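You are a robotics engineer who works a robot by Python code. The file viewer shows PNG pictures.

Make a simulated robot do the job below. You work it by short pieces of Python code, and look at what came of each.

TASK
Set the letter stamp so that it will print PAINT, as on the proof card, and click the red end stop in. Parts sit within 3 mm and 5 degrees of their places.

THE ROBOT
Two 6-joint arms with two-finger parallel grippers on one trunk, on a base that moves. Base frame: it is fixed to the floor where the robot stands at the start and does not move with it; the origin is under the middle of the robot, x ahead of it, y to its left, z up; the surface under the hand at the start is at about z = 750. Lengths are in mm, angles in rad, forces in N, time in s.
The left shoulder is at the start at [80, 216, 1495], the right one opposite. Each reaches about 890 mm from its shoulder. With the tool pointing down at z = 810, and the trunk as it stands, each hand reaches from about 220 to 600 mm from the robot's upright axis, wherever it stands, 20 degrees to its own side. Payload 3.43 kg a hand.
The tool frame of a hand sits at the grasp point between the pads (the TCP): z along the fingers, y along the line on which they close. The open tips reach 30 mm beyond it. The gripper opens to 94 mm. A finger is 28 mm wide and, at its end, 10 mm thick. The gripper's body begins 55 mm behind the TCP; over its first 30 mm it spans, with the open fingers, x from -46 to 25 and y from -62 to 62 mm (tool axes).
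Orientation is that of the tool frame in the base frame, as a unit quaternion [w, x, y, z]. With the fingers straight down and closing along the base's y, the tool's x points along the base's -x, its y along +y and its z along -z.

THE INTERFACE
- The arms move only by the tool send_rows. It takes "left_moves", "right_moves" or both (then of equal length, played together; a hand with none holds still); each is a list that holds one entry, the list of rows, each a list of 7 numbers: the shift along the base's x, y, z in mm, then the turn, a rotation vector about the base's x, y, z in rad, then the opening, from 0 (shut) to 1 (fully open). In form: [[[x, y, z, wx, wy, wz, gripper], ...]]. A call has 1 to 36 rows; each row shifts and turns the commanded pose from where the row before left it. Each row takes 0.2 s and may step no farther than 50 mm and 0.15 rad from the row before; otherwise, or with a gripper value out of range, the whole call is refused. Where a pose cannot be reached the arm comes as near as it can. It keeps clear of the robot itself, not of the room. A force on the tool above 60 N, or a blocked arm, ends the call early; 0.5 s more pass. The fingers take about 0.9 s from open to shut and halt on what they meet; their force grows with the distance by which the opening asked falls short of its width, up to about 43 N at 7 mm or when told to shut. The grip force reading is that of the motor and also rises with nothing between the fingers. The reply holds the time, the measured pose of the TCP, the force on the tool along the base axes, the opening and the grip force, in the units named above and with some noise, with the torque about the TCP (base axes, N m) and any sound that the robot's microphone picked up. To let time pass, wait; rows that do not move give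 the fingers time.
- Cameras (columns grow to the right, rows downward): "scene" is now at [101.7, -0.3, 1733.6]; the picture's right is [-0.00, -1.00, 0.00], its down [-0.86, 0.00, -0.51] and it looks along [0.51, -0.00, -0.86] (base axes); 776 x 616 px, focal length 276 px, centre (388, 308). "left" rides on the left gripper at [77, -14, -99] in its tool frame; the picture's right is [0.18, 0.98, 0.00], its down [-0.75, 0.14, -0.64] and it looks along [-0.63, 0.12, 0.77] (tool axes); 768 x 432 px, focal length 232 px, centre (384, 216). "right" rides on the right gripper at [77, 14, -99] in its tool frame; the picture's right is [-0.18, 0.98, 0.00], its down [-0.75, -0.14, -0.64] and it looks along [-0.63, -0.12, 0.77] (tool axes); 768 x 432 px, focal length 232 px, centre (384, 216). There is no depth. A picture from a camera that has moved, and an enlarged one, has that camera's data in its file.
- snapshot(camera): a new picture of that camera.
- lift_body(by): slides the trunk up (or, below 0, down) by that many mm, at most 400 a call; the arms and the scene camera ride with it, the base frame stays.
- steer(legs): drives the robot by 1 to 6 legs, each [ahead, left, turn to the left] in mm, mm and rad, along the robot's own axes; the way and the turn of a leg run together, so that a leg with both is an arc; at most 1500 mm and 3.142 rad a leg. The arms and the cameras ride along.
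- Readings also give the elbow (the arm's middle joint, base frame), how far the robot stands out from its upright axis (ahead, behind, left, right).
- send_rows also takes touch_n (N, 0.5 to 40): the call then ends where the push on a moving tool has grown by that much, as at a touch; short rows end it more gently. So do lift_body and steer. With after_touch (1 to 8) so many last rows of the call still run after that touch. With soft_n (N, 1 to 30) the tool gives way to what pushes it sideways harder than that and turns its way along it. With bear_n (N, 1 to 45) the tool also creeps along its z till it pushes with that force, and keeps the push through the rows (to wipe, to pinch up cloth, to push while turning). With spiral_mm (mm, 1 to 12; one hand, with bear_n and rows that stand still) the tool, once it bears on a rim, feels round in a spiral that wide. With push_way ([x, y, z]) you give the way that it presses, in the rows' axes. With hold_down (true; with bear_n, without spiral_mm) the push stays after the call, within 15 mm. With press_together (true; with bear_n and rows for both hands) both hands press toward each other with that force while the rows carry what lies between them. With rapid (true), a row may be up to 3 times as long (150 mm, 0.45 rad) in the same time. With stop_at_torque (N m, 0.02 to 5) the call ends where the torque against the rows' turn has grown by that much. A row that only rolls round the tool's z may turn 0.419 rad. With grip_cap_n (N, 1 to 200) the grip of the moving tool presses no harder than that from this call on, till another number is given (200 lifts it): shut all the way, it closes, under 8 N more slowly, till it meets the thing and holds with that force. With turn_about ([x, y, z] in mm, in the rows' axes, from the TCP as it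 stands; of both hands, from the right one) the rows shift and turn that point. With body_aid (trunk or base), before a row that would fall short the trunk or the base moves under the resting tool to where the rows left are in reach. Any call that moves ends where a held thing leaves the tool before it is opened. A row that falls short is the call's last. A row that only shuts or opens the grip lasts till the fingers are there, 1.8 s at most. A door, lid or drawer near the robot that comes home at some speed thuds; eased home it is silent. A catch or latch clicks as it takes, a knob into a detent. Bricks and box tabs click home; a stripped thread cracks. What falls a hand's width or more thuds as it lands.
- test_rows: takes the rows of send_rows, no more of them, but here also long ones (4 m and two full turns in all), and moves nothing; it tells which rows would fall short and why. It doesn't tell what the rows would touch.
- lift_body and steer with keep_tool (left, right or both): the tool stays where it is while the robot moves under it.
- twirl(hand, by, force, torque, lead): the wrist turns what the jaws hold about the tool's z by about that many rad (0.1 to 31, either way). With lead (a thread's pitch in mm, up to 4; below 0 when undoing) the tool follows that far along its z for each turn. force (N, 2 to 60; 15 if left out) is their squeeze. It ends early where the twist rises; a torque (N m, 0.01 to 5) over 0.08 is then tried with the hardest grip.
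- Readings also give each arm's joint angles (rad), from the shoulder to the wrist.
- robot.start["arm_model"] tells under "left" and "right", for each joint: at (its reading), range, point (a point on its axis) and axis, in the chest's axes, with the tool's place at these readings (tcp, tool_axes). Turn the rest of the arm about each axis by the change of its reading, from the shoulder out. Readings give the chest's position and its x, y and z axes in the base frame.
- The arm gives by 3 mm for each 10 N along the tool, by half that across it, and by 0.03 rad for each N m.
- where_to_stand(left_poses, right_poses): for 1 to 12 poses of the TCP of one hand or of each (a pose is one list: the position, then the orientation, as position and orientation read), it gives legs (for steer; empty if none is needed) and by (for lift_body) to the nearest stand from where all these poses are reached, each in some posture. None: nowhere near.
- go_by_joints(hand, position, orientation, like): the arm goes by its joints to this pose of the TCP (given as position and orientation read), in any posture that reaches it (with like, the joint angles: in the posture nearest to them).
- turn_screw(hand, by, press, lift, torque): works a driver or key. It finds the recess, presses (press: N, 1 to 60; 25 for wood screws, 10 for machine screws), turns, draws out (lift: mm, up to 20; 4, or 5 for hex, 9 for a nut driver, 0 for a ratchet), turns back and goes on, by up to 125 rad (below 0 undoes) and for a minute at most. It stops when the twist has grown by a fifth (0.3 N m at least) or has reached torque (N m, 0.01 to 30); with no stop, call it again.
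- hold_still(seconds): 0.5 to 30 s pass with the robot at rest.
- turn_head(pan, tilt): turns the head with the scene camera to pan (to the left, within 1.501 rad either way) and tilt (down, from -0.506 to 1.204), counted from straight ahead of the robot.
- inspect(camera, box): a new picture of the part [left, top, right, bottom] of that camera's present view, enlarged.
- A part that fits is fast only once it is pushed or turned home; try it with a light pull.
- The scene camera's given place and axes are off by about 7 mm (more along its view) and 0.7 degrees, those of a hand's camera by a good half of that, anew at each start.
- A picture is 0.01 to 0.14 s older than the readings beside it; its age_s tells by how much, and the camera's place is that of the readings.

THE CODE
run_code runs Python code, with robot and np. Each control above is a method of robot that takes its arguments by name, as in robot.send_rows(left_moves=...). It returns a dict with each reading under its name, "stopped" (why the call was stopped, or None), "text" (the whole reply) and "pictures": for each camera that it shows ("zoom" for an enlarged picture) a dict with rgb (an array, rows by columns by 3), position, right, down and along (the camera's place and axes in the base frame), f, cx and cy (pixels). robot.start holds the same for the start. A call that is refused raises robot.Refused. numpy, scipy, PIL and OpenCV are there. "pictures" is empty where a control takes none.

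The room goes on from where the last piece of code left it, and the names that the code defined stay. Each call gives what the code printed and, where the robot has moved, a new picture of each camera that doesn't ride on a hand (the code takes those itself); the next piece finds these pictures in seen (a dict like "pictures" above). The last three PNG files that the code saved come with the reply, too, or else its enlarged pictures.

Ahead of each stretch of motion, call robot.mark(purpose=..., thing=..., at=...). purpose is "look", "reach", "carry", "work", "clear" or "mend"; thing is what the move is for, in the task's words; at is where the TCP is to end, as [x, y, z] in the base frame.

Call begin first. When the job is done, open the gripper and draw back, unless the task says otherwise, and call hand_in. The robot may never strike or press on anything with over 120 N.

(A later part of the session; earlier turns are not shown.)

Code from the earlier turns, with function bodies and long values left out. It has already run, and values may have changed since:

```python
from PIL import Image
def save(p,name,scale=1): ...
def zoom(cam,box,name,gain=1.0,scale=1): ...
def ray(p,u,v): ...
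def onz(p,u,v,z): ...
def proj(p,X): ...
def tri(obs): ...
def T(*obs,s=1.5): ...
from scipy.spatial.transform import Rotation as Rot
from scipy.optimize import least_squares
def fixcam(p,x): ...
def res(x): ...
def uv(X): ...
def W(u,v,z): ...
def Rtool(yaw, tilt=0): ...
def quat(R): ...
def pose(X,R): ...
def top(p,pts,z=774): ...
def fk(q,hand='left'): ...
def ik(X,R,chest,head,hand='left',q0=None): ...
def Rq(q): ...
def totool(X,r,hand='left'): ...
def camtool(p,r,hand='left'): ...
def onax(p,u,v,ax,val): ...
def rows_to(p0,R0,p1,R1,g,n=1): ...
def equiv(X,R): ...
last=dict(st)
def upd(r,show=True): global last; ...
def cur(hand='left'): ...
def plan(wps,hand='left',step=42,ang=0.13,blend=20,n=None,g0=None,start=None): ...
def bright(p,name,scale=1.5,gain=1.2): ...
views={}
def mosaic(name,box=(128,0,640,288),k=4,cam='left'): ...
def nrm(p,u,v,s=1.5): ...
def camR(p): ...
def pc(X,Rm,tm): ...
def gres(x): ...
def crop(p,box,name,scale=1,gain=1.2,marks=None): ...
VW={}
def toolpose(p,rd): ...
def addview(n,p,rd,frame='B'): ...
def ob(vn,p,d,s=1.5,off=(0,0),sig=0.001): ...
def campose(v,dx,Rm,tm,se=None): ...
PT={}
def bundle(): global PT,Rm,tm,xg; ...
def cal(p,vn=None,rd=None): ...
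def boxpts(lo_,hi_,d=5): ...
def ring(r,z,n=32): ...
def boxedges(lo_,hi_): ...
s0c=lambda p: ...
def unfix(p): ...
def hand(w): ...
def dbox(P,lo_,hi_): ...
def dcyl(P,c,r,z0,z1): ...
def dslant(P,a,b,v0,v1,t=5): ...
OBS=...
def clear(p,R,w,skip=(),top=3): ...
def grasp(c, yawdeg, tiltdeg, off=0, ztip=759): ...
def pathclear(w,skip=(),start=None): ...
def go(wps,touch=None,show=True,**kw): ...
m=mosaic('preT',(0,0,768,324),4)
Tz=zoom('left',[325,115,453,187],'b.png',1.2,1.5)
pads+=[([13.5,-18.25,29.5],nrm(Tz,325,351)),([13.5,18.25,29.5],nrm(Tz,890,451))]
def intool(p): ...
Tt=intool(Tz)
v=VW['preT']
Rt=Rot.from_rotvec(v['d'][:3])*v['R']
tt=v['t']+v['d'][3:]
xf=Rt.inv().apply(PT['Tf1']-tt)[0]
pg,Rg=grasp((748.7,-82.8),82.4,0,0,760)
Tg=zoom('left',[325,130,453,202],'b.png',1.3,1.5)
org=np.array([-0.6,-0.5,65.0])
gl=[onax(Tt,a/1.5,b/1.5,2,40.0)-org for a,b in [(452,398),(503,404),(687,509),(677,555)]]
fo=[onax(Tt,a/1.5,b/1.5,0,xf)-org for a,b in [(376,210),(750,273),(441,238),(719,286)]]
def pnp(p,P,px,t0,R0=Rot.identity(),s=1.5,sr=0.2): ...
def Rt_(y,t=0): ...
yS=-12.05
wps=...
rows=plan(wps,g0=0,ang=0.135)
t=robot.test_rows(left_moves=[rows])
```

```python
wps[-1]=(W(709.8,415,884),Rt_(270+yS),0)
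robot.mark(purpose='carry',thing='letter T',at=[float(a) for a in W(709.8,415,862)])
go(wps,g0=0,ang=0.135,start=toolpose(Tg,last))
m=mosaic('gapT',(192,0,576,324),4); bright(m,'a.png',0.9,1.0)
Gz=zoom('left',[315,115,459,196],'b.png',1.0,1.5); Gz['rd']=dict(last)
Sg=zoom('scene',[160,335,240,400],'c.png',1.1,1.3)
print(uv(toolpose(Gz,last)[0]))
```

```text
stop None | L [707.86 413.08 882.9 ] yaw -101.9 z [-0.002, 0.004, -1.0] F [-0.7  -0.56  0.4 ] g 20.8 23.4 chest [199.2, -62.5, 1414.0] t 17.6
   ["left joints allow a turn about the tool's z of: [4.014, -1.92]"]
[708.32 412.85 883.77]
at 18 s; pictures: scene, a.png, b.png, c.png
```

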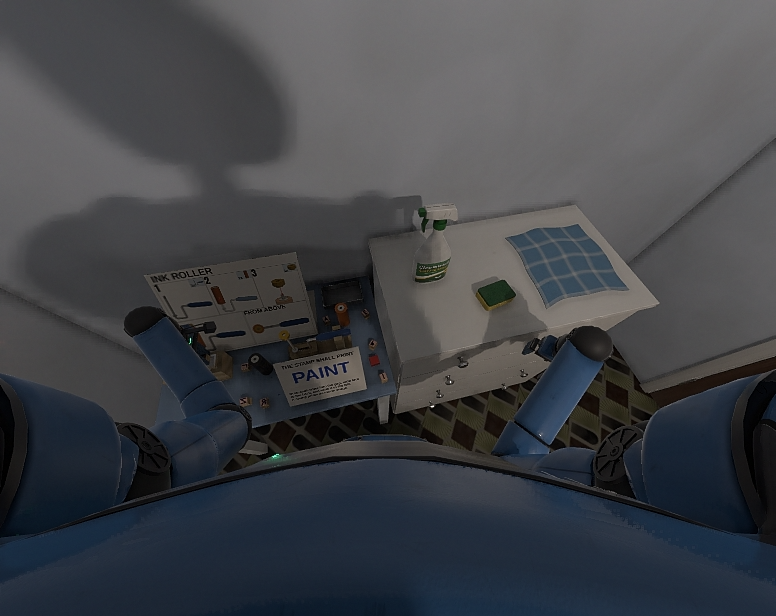

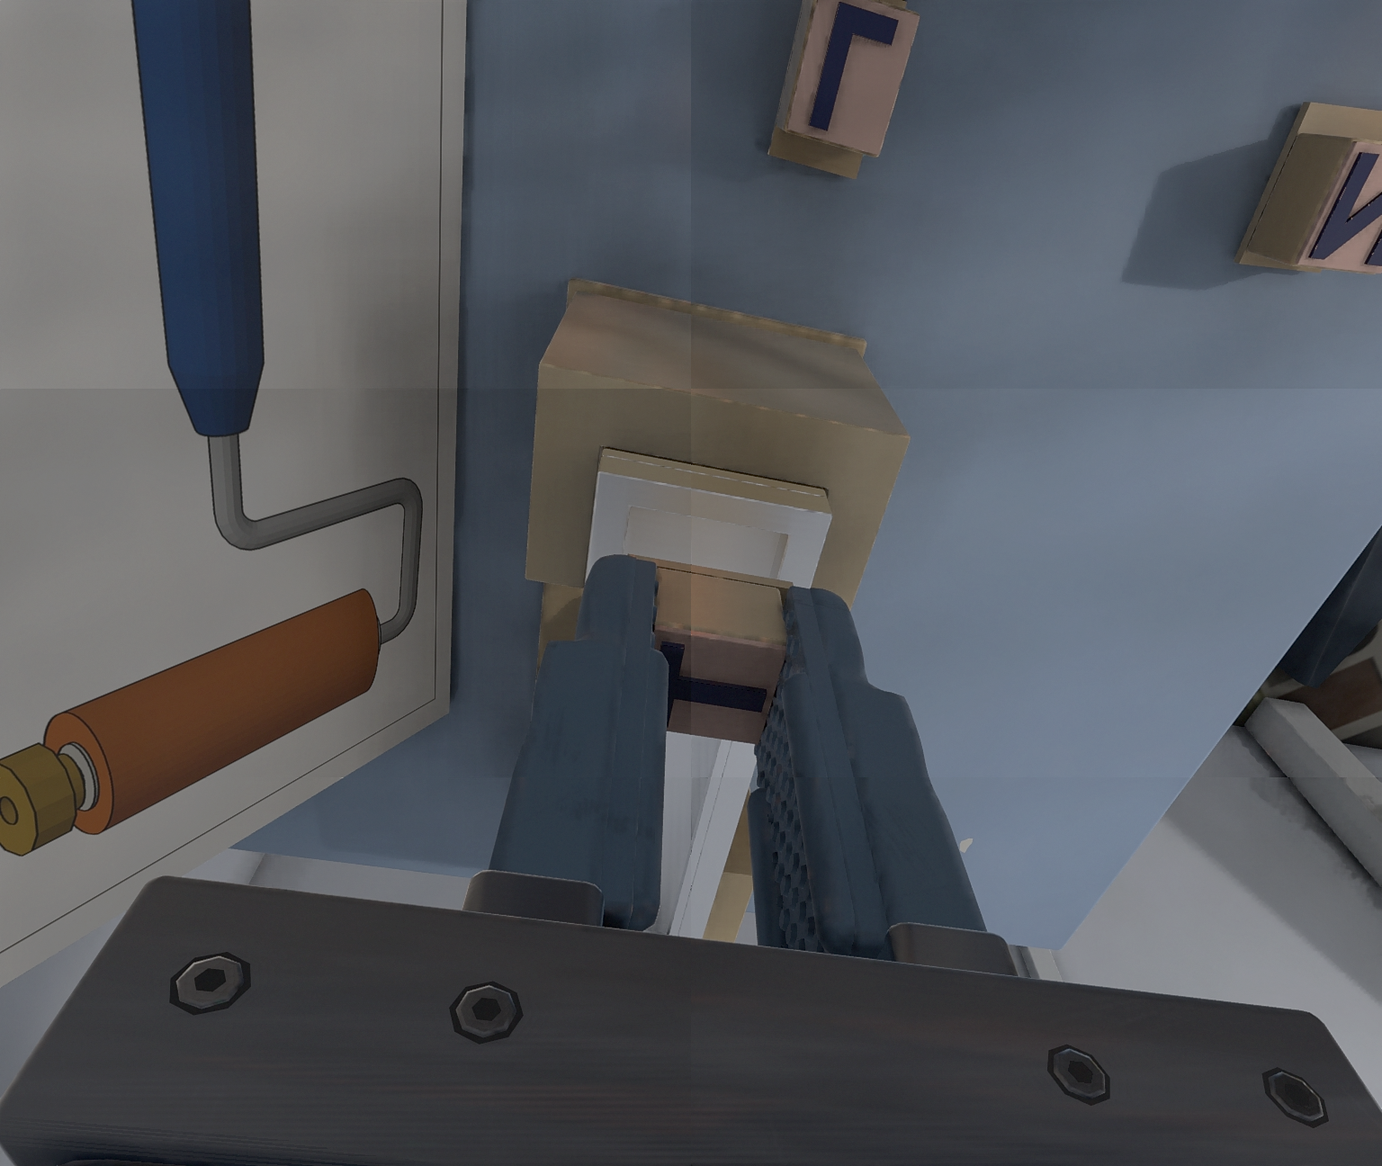

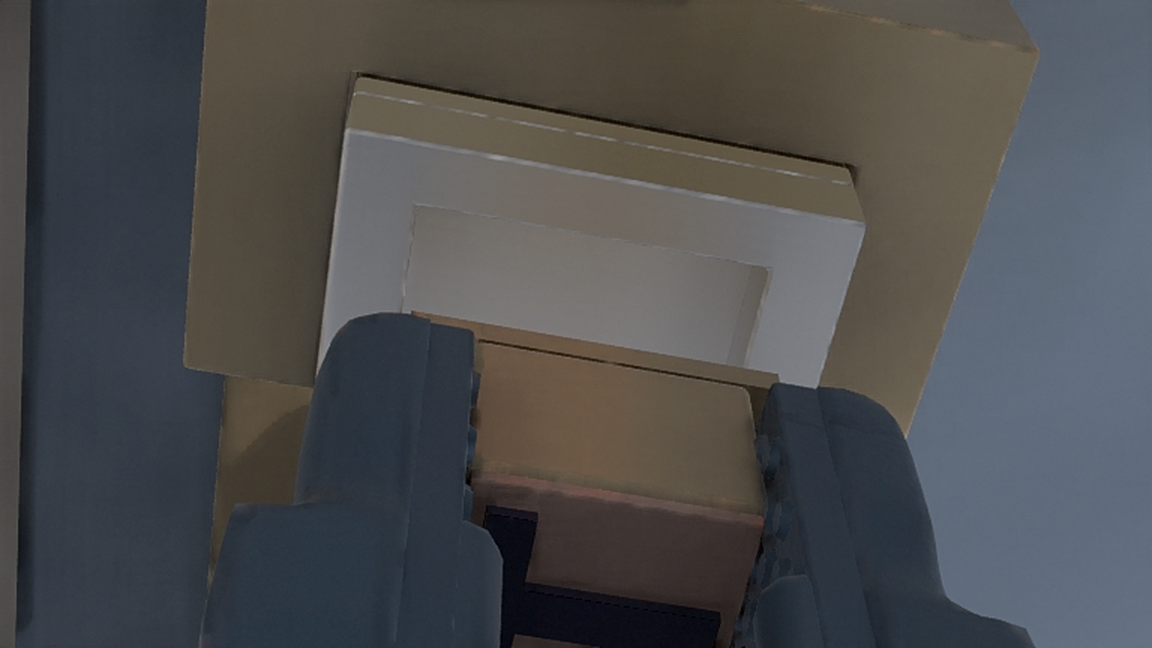

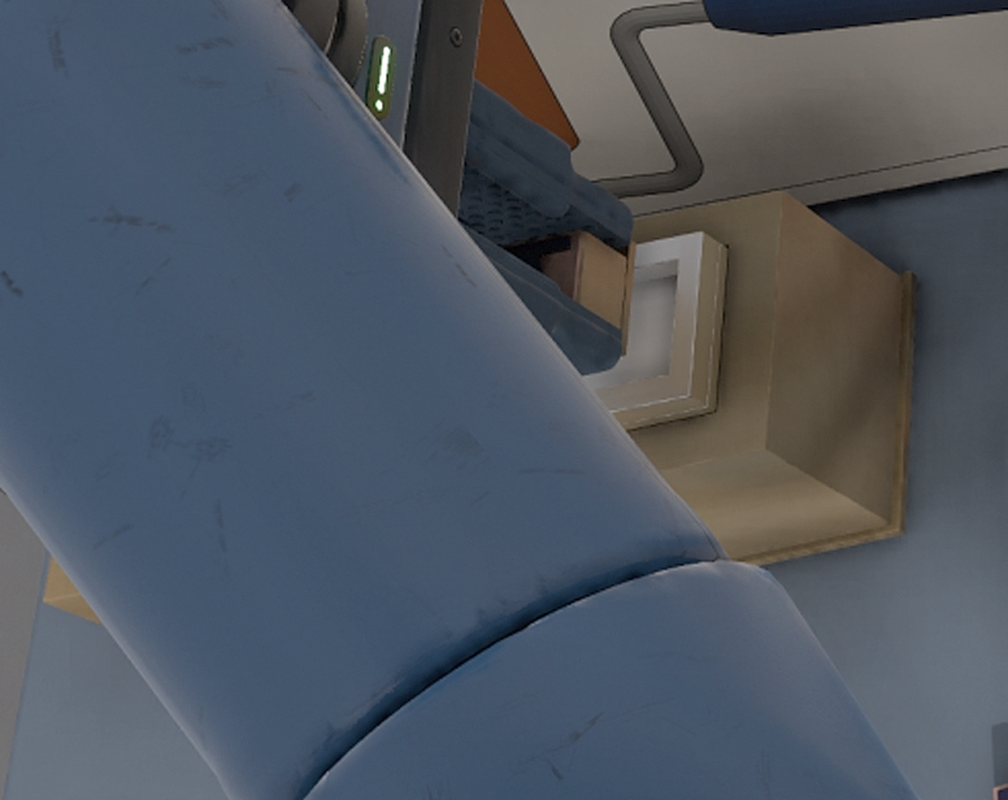

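```python
addview('gapT',m,m['rd'])
ob('gapT',Gz,dict(BR=(345,128),FR=(865,223),iBR=(415,204),iFR=(773,268),cFR=(1039,50)))
ob('gapT',m,dict(cBR=(539,363),Nf3=(1308,103)),0.9,sig=0.002)
bundle()
for k in('FR','BR','FL','BL','iFR','iBR','iFL','N0','N1','N2','N3','A0','A1','A2','A3'): print(k,uv(PT[k]))
Gt=intool(Gz); v=VW['gapT']; Rt=Rot.from_rotvec(v['d'][:3])*v['R']; tt=v['t']+v['d'][3:]
zt=np.mean([Rt.inv().apply(PT[k]-tt)[2] for k in('FR','BR','iFR','iBR')]);print('zt',zt)
for a in [(345,128),(865,223),(415,204),(773,268),(402,310),(746,365),(317,370),(820,385)]: print(a,onax(Gt,a[0]/1.5,a[1]/1.5,2,zt))
mt=intool(m)
for a in [(757,745),(703,935)]: print('edge',onax(mt,a[0]/0.9,a[1]/0.9,2,zt))
RlT,tlT=pnp(Gz,np.array(gl[:3]+fo),[(485,513),(537,518),(720,620),(411,311),(778,375),(478,342),(749,389)],[0,0,43],sr=0.02)
print(RlT.apply(np.array(fo))+tlT)
crop(m,[700,780,900,1080],'a.png',3.5,1.0)
```

```text
mount [0.05 0.04 0.18] [-3.67 -2.08  3.41] sd [0.06 0.11 0.09] [0.38 0.18 0.58] se [-1.59 -0.21] 0.08 rms 0.72
   v0 [ 1.52  0.38 -1.9 ] [-0.24  0.15 -0.02]
   v1 [-0.2  -1.2   1.55] [ 0.13 -0.17  0.22]
   hiT [ 0.02  0.1  -0.65] [-0.02  0.25  0.27]
   loT [0.11 0.2  0.69] [-0.06  0.01  0.35]
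   r0 [-2.23 -0.64  0.55] [ 3.35  0.41 -4.38]
   s0 [-10.48   2.91  -1.64] [ 1.57  0.93 -4.44]
   preT [1.1  0.58 0.33] [-0.09 -0.01 -0.49]
   gapT [-0.64  0.33  0.65] [ 0.21 -0.24 -0.24]
FR [687.3  396.25 827.44]
BR [731.23 396.33 827.37]
FL [687.31 536.23 827.39]
BL [731.18 536.6  827.5 ]
iFR [694.01 401.48 827.63]
iBR [724.77 401.62 827.44]
iFL [694.51 531.83 827.5 ]
N0 [574.46 323.25 771.21]
N1 [572.33 344.16 771.01]
N2 [591.32 345.94 771.19]
N3 [593.34 324.86 771.19]
A0 [817.59  67.75 771.11]
A1 [821.01  47.91 771.11]
A2 [799.18  43.9  771.11]
A3 [796.31  63.78 771.11]
zt 56.01218662566393
(345, 128) [ 16.52 -22.88  56.01]
(865, 223) [16.52 21.08 56.01]
(415, 204) [ 11.26 -16.41  56.01]
(773, 268) [11.26 14.48 56.01]
(402, 310) [  1.68 -16.25  56.01]
(746, 365) [ 2.07 14.44 56.01]
(317, 370) [ -5.33 -22.94  56.01]
(820, 385) [ 1.39 21.43 56.01]
edge [-39.16  19.87  56.01]
edge [-107.57   20.53   56.01]
rot deg [-0.27 -0.76  0.53] t [-1.76  0.67 42.35] sd [0.19 0.26 0.23] [0.21 0.09 0.45] rms 0.67
[[  8.15 -15.45  42.31]
 [  7.86  14.67  42.97]
 [  8.14 -10.22  39.1 ]
 [  7.94  11.85  39.29]]
at 18 s; pictures: a.png
```

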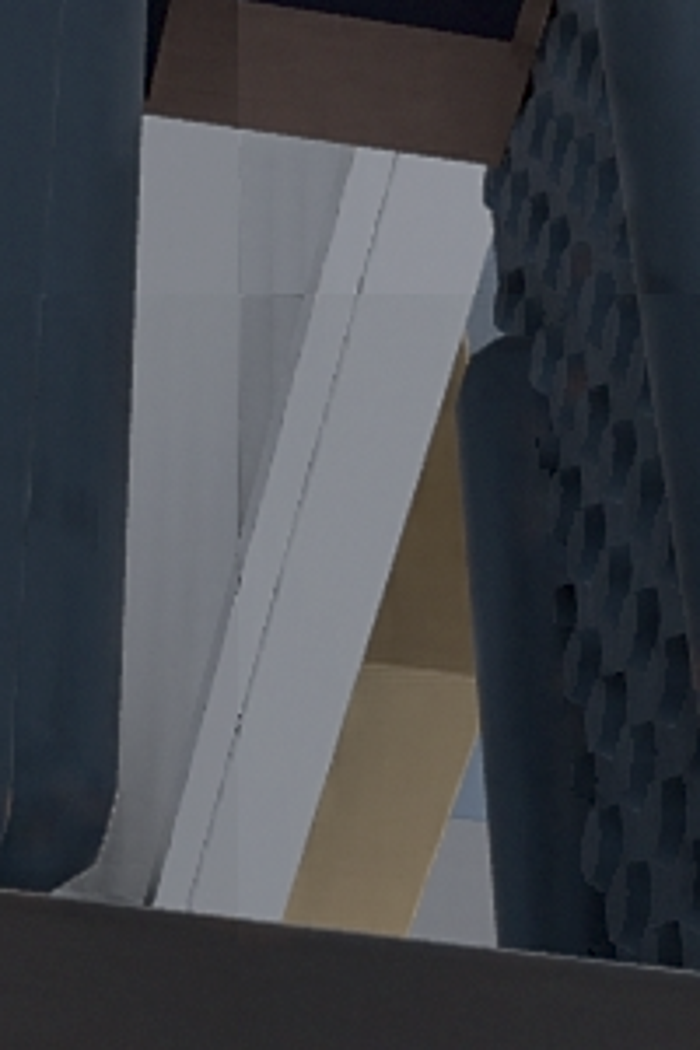

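```python
print('floor',onax(Gt,750/1.5,268/1.5,1,14.46),onax(Gt,729/1.5,358/1.5,1,14.46))
for a in [(492,235),(283,918),(396,155),(188,908),(357,150)]: print('edge',onax(mt,700+a[0]/3.5,780+a[1]/3.5,2,zt))
def rel(steps,g=0,**kw):
    rows=[[*map(float,W(*s[:3])),0,0,float(s[3]) if len(s)>3 else 0,g] for s in steps]
    return upd(robot.send_rows(left_moves=[rows],**kw))
rel([(0.56,1,-5),(0,0,-5)])
Gz2=zoom('left',[315,115,459,196],'b.png',1.0,1.5); Gz2['rd']=dict(last); print(uv(toolpose(Gz2,last)[0]))
```

```text
floor [ 6.73 14.46 66.13] [-1.63 14.46 64.73]
edge [-44.17  20.95  56.01]
edge [-108.89   20.72   56.01]
edge [-39.32  14.01  56.01]
edge [-109.04   13.76   56.01]
edge [-39.38  11.68  56.01]
stop None | L [709.93 413.93 873.6 ] yaw -101.9 z [-0.004, 0.001, -1.0] F [ 0.45  0.3  -0.5 ] g 20.8 23.9 chest [199.3, -62.4, 1414.0] t 18.4
   ["left joints allow a turn about the tool's z of: [4.014, -1.92]"]
[709.31 413.95 873.63]
at 18 s; pictures: scene, b.png
```

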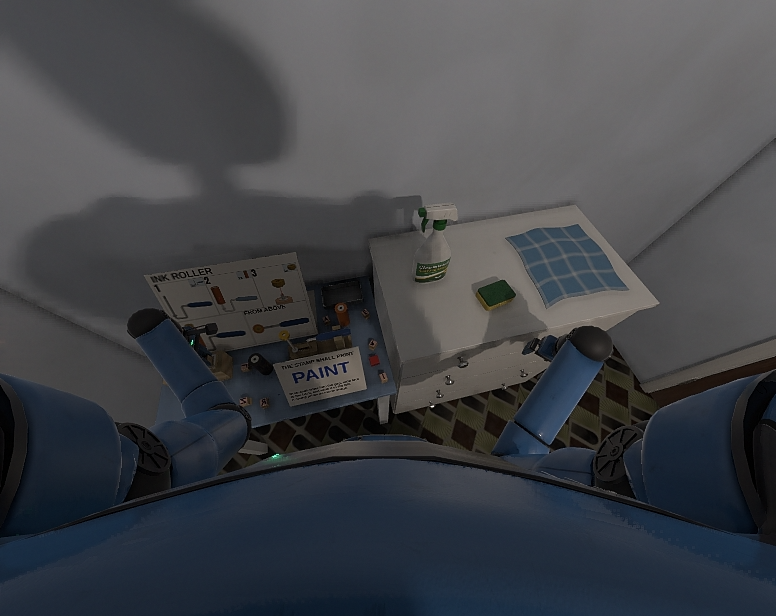

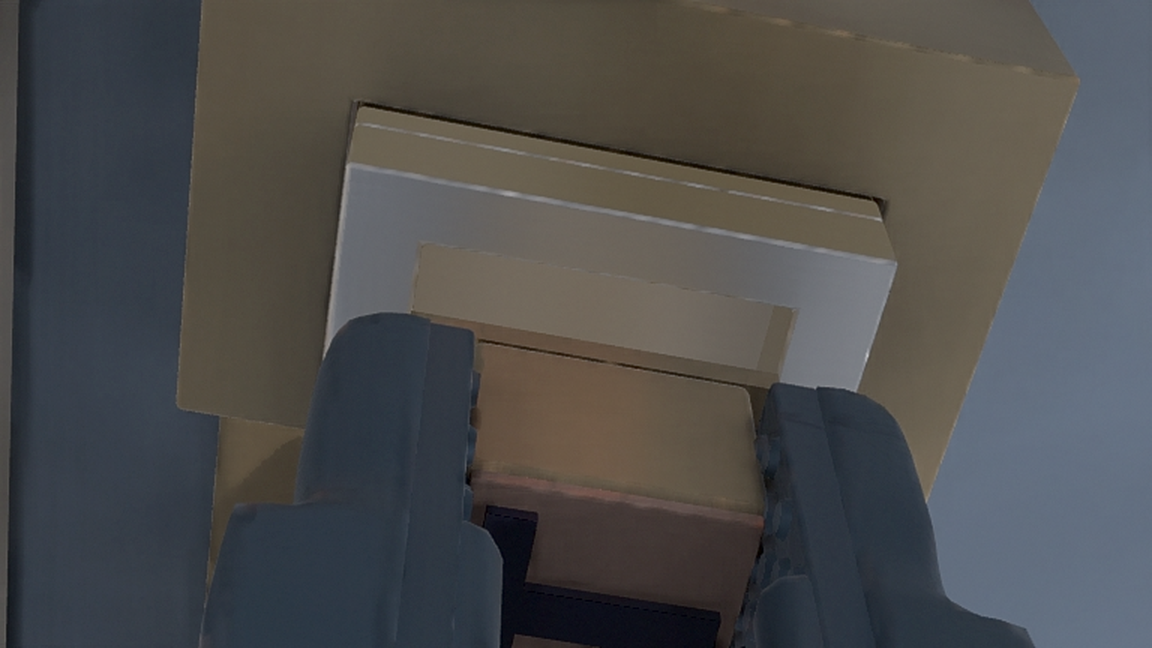

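```python
def rim(p,a,b,w=43.95,s=1.5):
    pt=intool(p);A=onax(pt,a[0]/s,a[1]/s,2,50);Bq=onax(pt,b[0]/s,b[1]/s,2,50);k=w/np.linalg.norm(A-Bq)
    return tm+(A-tm)*k,tm+(Bq-tm)*k
a,b=rim(Gz2,(346,162),(897,263));print(a,b);G2_=intool(Gz2)
ia,ib=onax(G2_,420/1.5,241/1.5,2,a[2]),onax(G2_,797/1.5,308/1.5,2,a[2]);print(ia,ib)
dy=(ia[1]+ib[1])/2+0.39;print(dy)
if abs(dy)<0.8:
    rel([(-dy,0,-2)]+[(0,0,-2)]*7,touch_n=3)
    Gz3=zoom('left',[315,115,459,196],'b.png',1.0,1.5); Gz3['rd']=dict(last); print(uv(toolpose(Gz3,last)[0]))
    Sg=zoom('scene',[180,340,240,388],'c.png',1.1,1.3)
```

```text
[ 17.94 -22.04  45.35] [17.82 21.91 45.35]
[ 12.73 -15.6   45.35] [12.69 15.11 45.35]
0.14555353536941718
stop stopped in row 4 (left hand): the force on the tool changed by as much as was asked; the commanded pose now lies on the row's line, as far along as the tool got | L [709.57 414.16 868.  ] yaw -101.9 z [-0.005, 0.004, -1.0] F [-1.07  0.69  0.  ] g 20.8 23.8 chest [199.0, -62.3, 1414.0] t 19.7
   ["left joints allow a turn about the tool's z of: [4.014, -1.92]"]
[710.22 414.54 869.71]
at 20 s; pictures: scene, b.png, c.png
```

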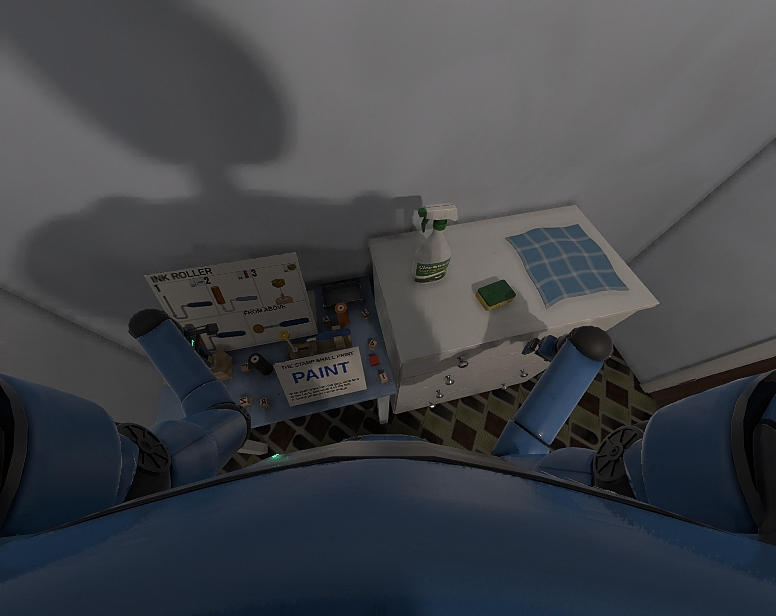

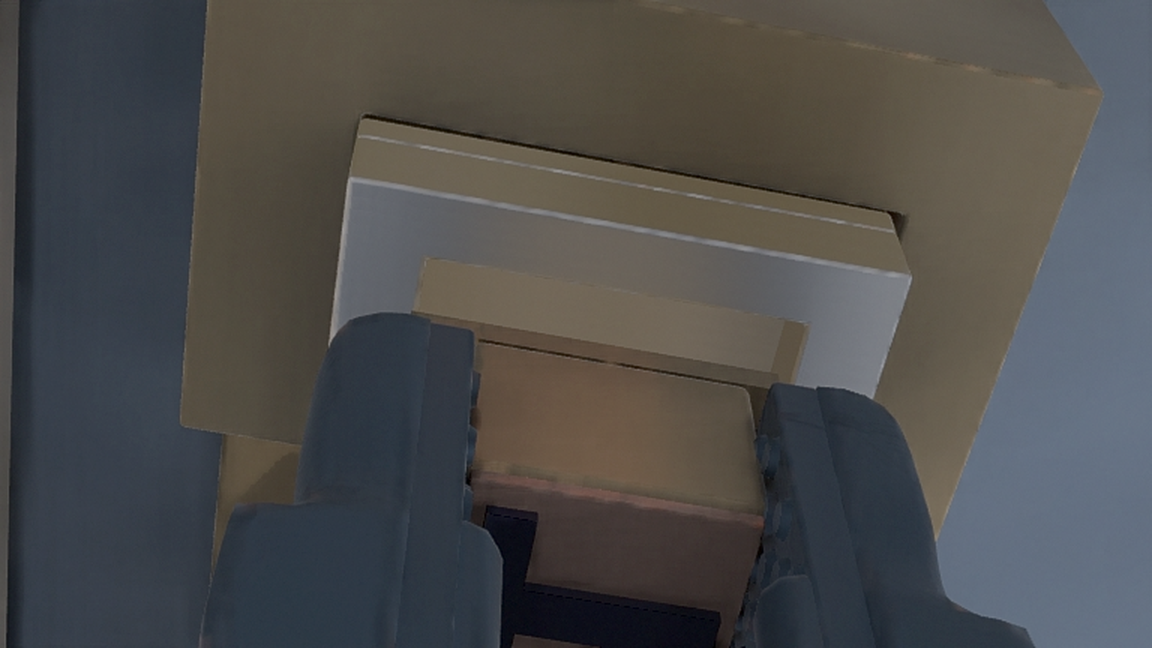

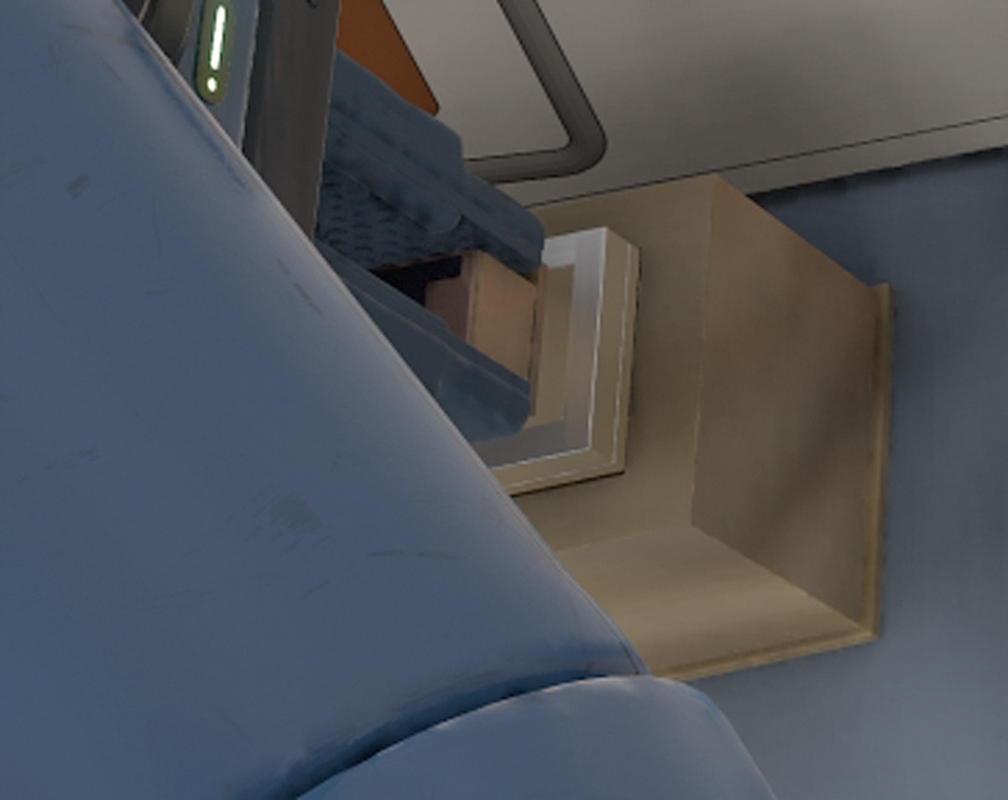

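```python
a,b=rim(Gz3,(349,177),(912,276));print(a,b);G2_=intool(Gz3)
for q in [(427,255),(807,323),(417,311),(792,381)]: print(onax(G2_,q[0]/1.5,q[1]/1.5,2,a[2]))
ia,ib=onax(G2_,427/1.5,255/1.5,2,a[2]),onax(G2_,807/1.5,323/1.5,2,a[2])
dy=(ia[1]+ib[1])/2+0.45;print(dy)
if abs(dy)<1.3:
    rel([(-dy,0,0),(0,0,-1)]+[(0,0,-2)]*6,touch_n=4)
    Gz4=zoom('left',[315,115,459,196],'b.png',1.0,1.5); Gz4['rd']=dict(last); print(uv(toolpose(Gz4,last)[0]))
    Sg=zoom('scene',[180,340,240,388],'c.png',1.1,1.3)
```

```text
[ 18.25 -21.54  41.77] [18.42 22.41 41.77]
[ 13.26 -14.93  41.77]
[13.15 15.43 41.77]
[  8.55 -15.06  41.77]
[ 8.08 15.58 41.77]
0.7025273510880676
stop stopped in row 5 (left hand): the force on the tool changed by as much as was asked; the commanded pose now lies on the row's line, as far along as the tool got | L [709.36 413.71 867.9 ] yaw -102.0 z [-0.004, 0.001, -1.0] F [-0.28 -1.08 -0.6 ] g 20.8 23.6 chest [198.8, -62.6, 1414.0] t 21.1
   ["left joints allow a turn about the tool's z of: [4.014, -1.92]"]
[710.04 414.09 869.57]
at 21 s; pictures: scene, b.png, c.png
```

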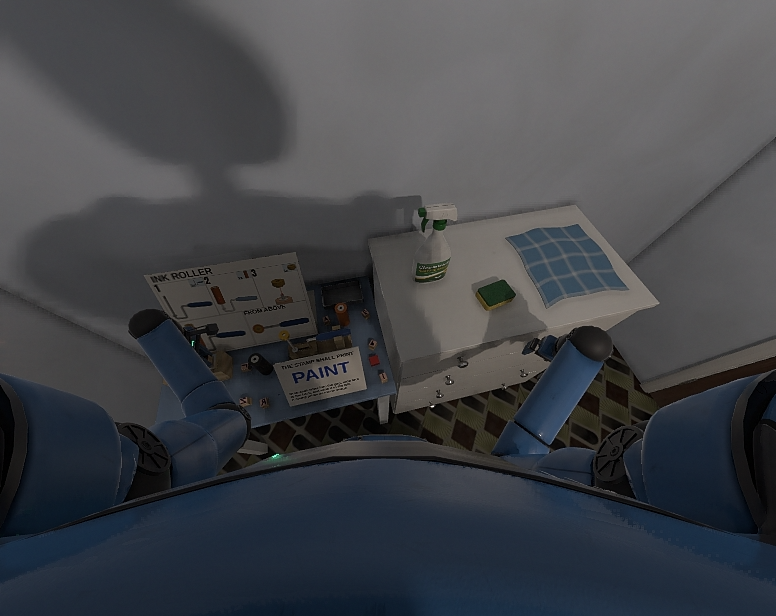

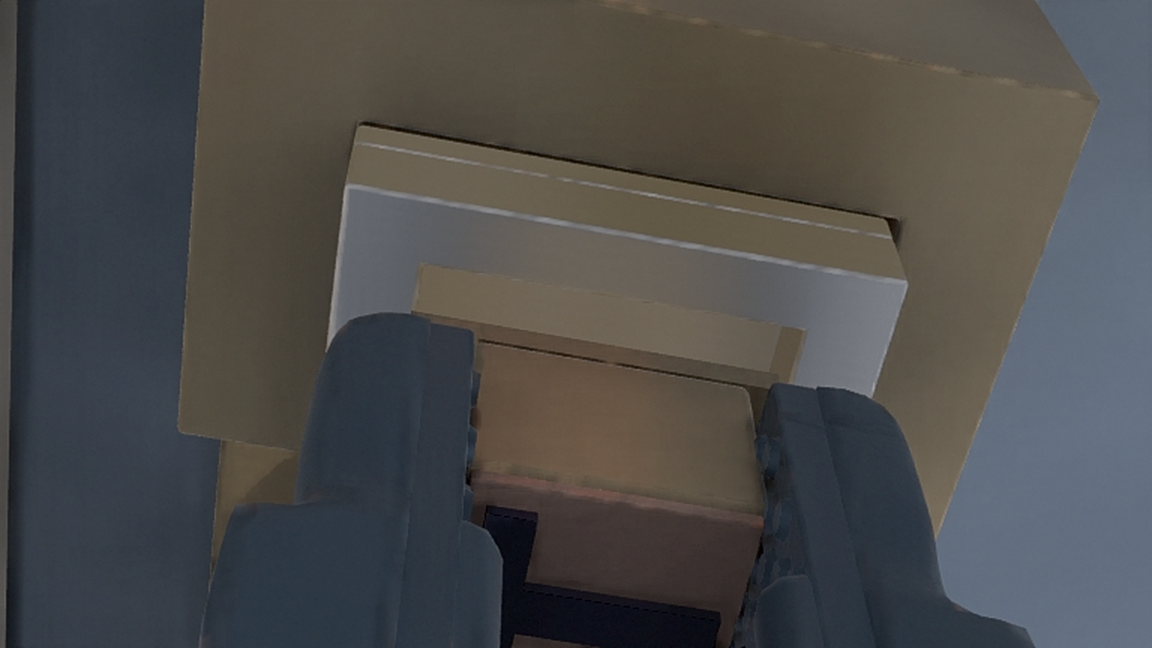

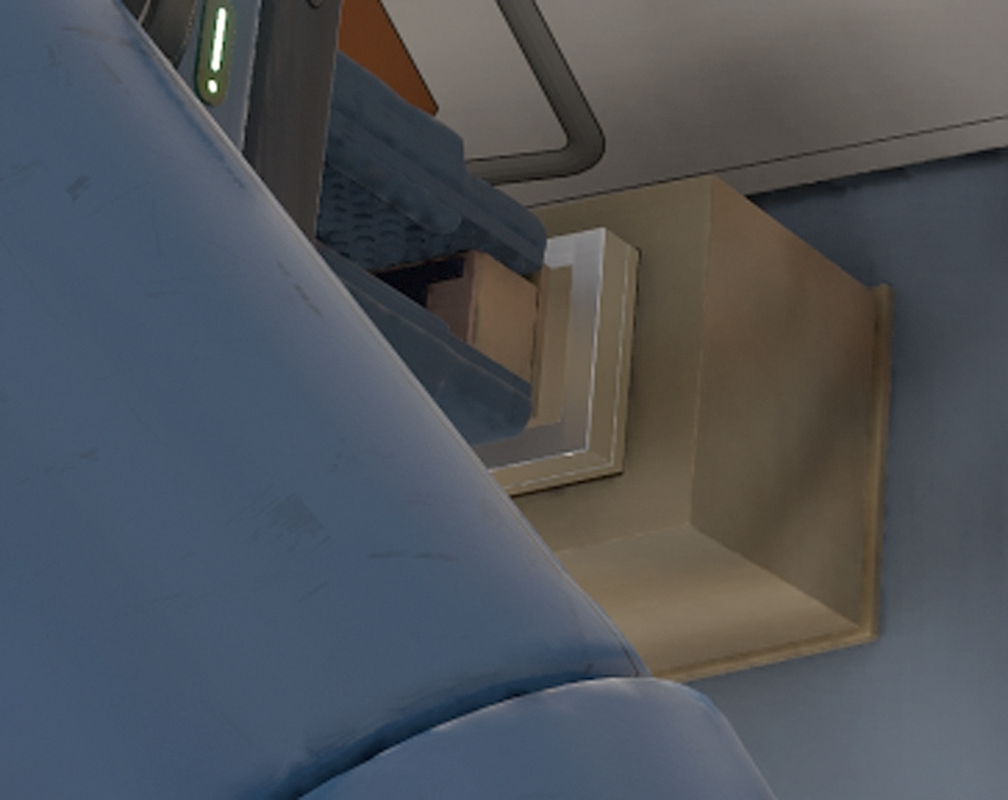

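```python
a,b=rim(Gz4,(346,183),(908,283));print(a,b);G2_=intool(Gz4)
for q in [(422,262),(805,330),(415,311),(791,381)]: print(onax(G2_,q[0]/1.5,q[1]/1.5,2,a[2]))
rel([(-0.7,0,0.5)])
def enh(p,box,name,scale=3,lo_=2,hi_=99.5):
    a=p['rgb'][box[1]:box[3],box[0]:box[2]].astype(float);l,h=np.percentile(a,[lo_,hi_]);a=np.clip((a-l)/(h-l),0,1)**0.8*255
    im=Image.fromarray(a.astype('uint8'));im.resize((int(im.width*scale),int(im.height*scale)),Image.BICUBIC).save(name)
Gz5=zoom('left',[315,115,459,196],'b.png',1.0,1.5); Gz5['rd']=dict(last); print(uv(toolpose(Gz5,last)[0]))
enh(Gz5,[220,100,620,300],'c.png',3)
```

```text
[ 17.8  -21.7   41.65] [17.86 22.25 41.65]
[ 12.68 -15.23  41.65]
[12.6  15.41 41.65]
[  8.57 -15.22  41.65]
[ 8.12 15.48 41.65]
stop None | L [709.32 415.84 869.1 ] yaw -102.0 z [-0.002, 0.001, -1.0] F [ 0.61 -0.48 -0.1 ] g 20.8 23.9 chest [199.3, -62.4, 1414.0] t 22.1
   ["left joints allow a turn about the tool's z of: [4.014, -1.92]"]
[709.26 415.32 869.08]
at 22 s; pictures: scene, b.png, c.png
```

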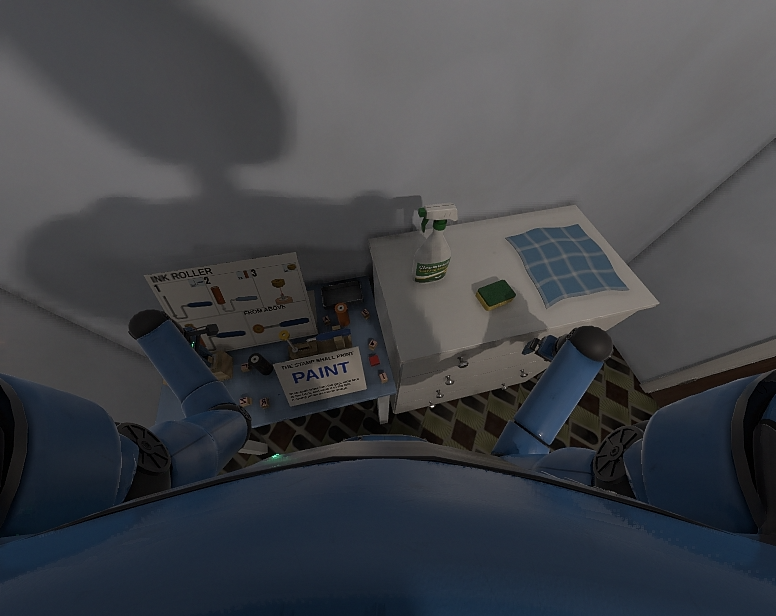

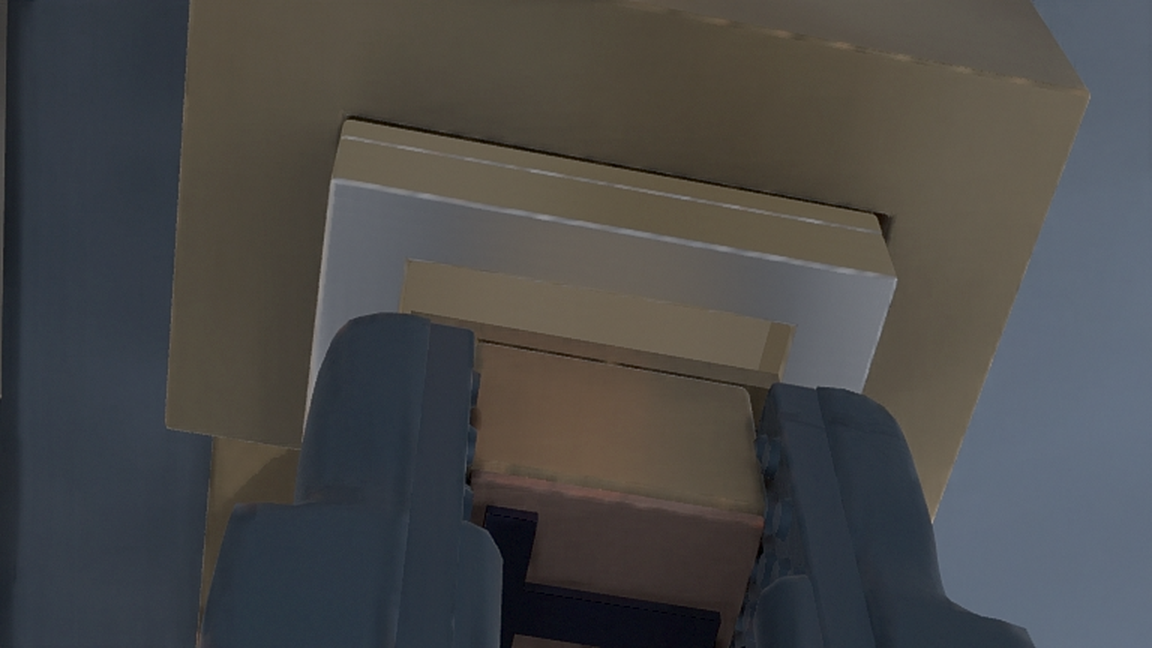

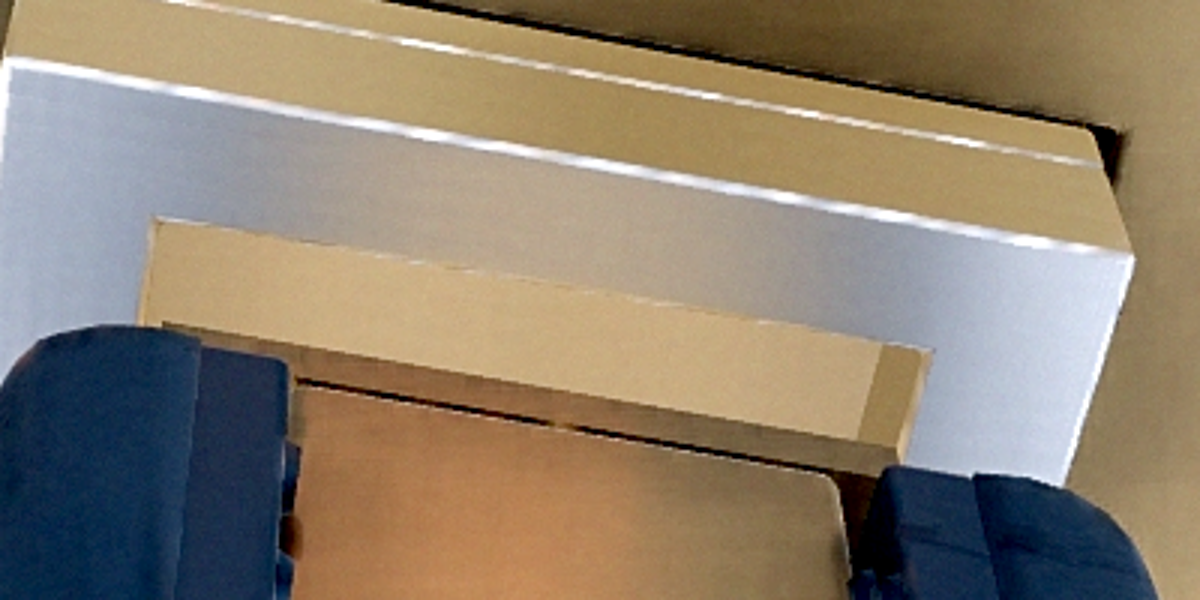

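```python
rel([(0.05,0,-1.5)]+[(0,0,-2)]*6,touch_n=4)
def look(n='b.png'):
    z=zoom('left',[315,115,459,196],n,1.0,1.5); z['rd']=dict(last); print('pose',uv(toolpose(z,last)[0])); return z
Gz6=look(); Sg=zoom('scene',[180,340,240,388],'c.png',1.1,1.3)
```

```text
stop stopped in row 6 (left hand): the force on the tool changed by as much as was asked; the commanded pose now lies on the row's line, as far along as the tool got | L [708.78 414.5  861.3 ] yaw -102.0 z [-0.002, 0.001, -1.0] F [-0.04  0.2   0.5 ] g 20.8 23.8 chest [199.0, -62.5, 1414.0] t 23.9
   ["left joints allow a turn about the tool's z of: [4.014, -1.92]"]
pose [709.11 414.41 862.04]
at 24 s; pictures: scene, b.png, c.png
```

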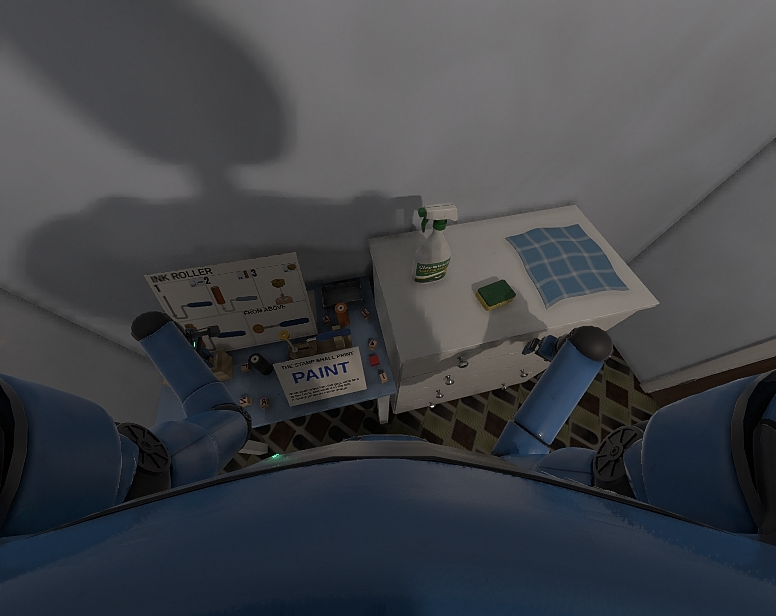

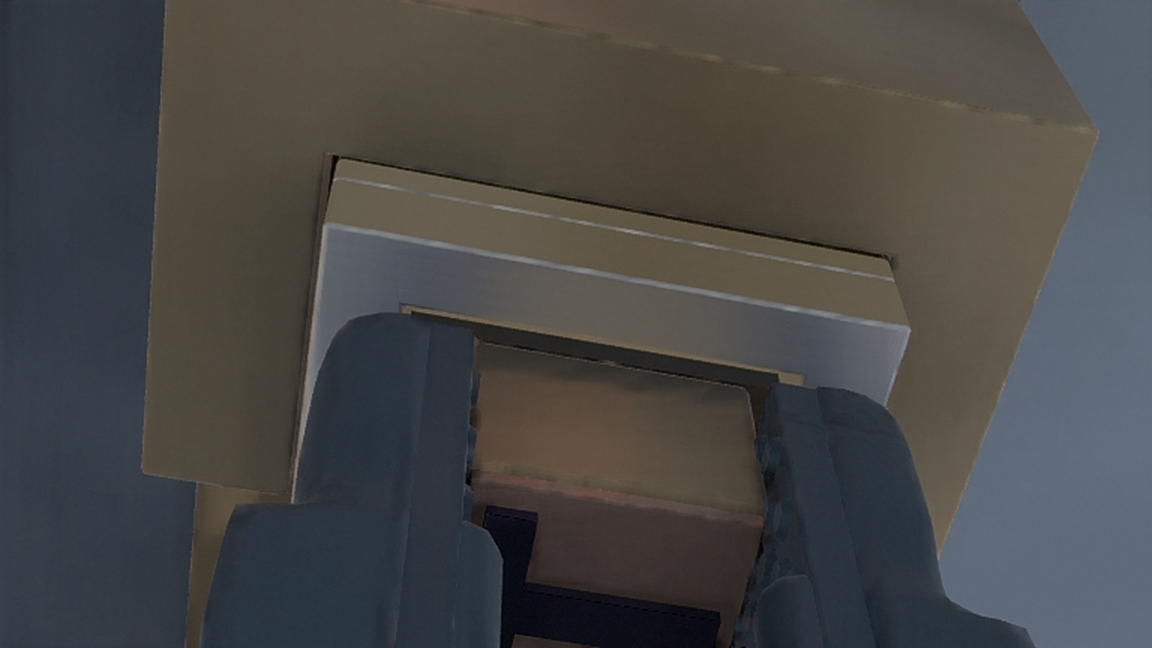

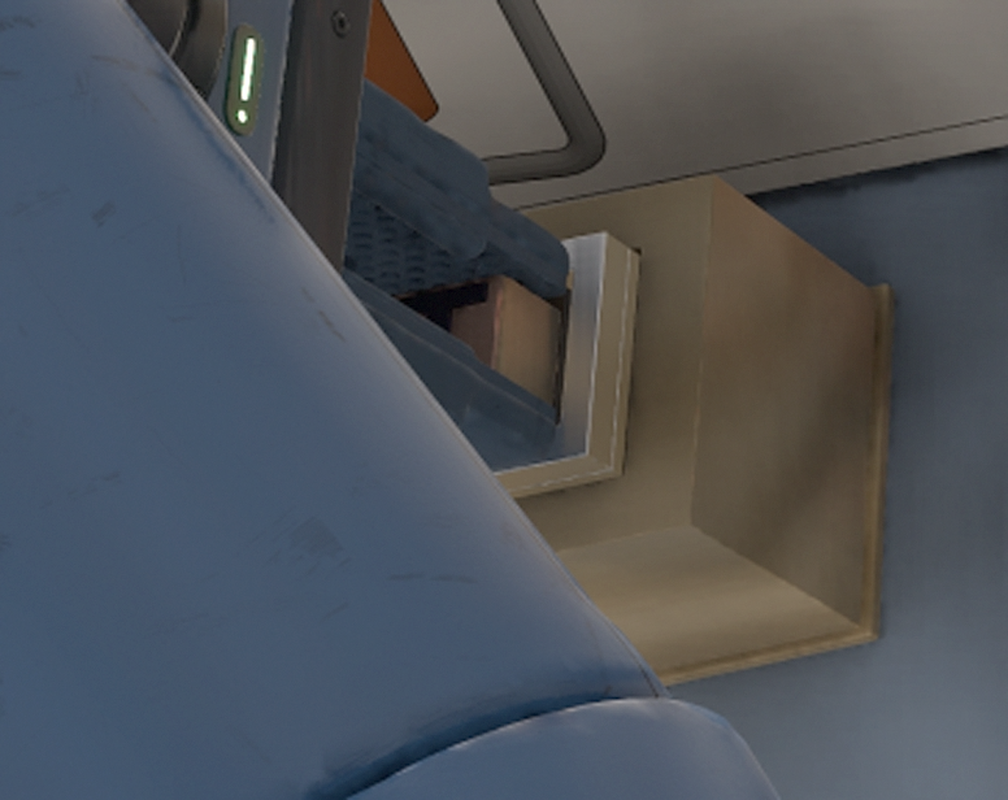

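```python
a,b=rim(Gz6,(323,222),(911,329));print(a,b)
robot.mark(purpose='work',thing='letter T',at=[float(a) for a in W(709.1,520.5,862)])
rel([(0,2.5,0)]+[(0,5,0)]*20+[(0,2,0)]*4,touch_n=7)
Gz7=zoom('left',[280,60,520,260],'b.png',1.0,1.5);print(uv(toolpose(Gz7,last)[0])); Sg=zoom('scene',[150,335,240,400],'c.png',1.1,1.3)
```

```text
[ 17.98 -22.67  33.48] [17.73 21.28 33.48]
stop stopped in row 25 (left hand): the force on the tool changed by as much as was asked; the commanded pose now lies on the row's line, as far along as the tool got | L [707.29 521.14 861.7 ] yaw -102.0 z [-0.003, -0.0, -1.0] F [ 1.42 -2.35  1.3 ] g 20.8 24.1 chest [199.1, -63.0, 1414.0] t 29.6
   ["left joints allow a turn about the tool's z of: [3.84, -2.094]"]
[708.34 520.89 862.3 ]
at 30 s; pictures: scene, b.png, c.png
```

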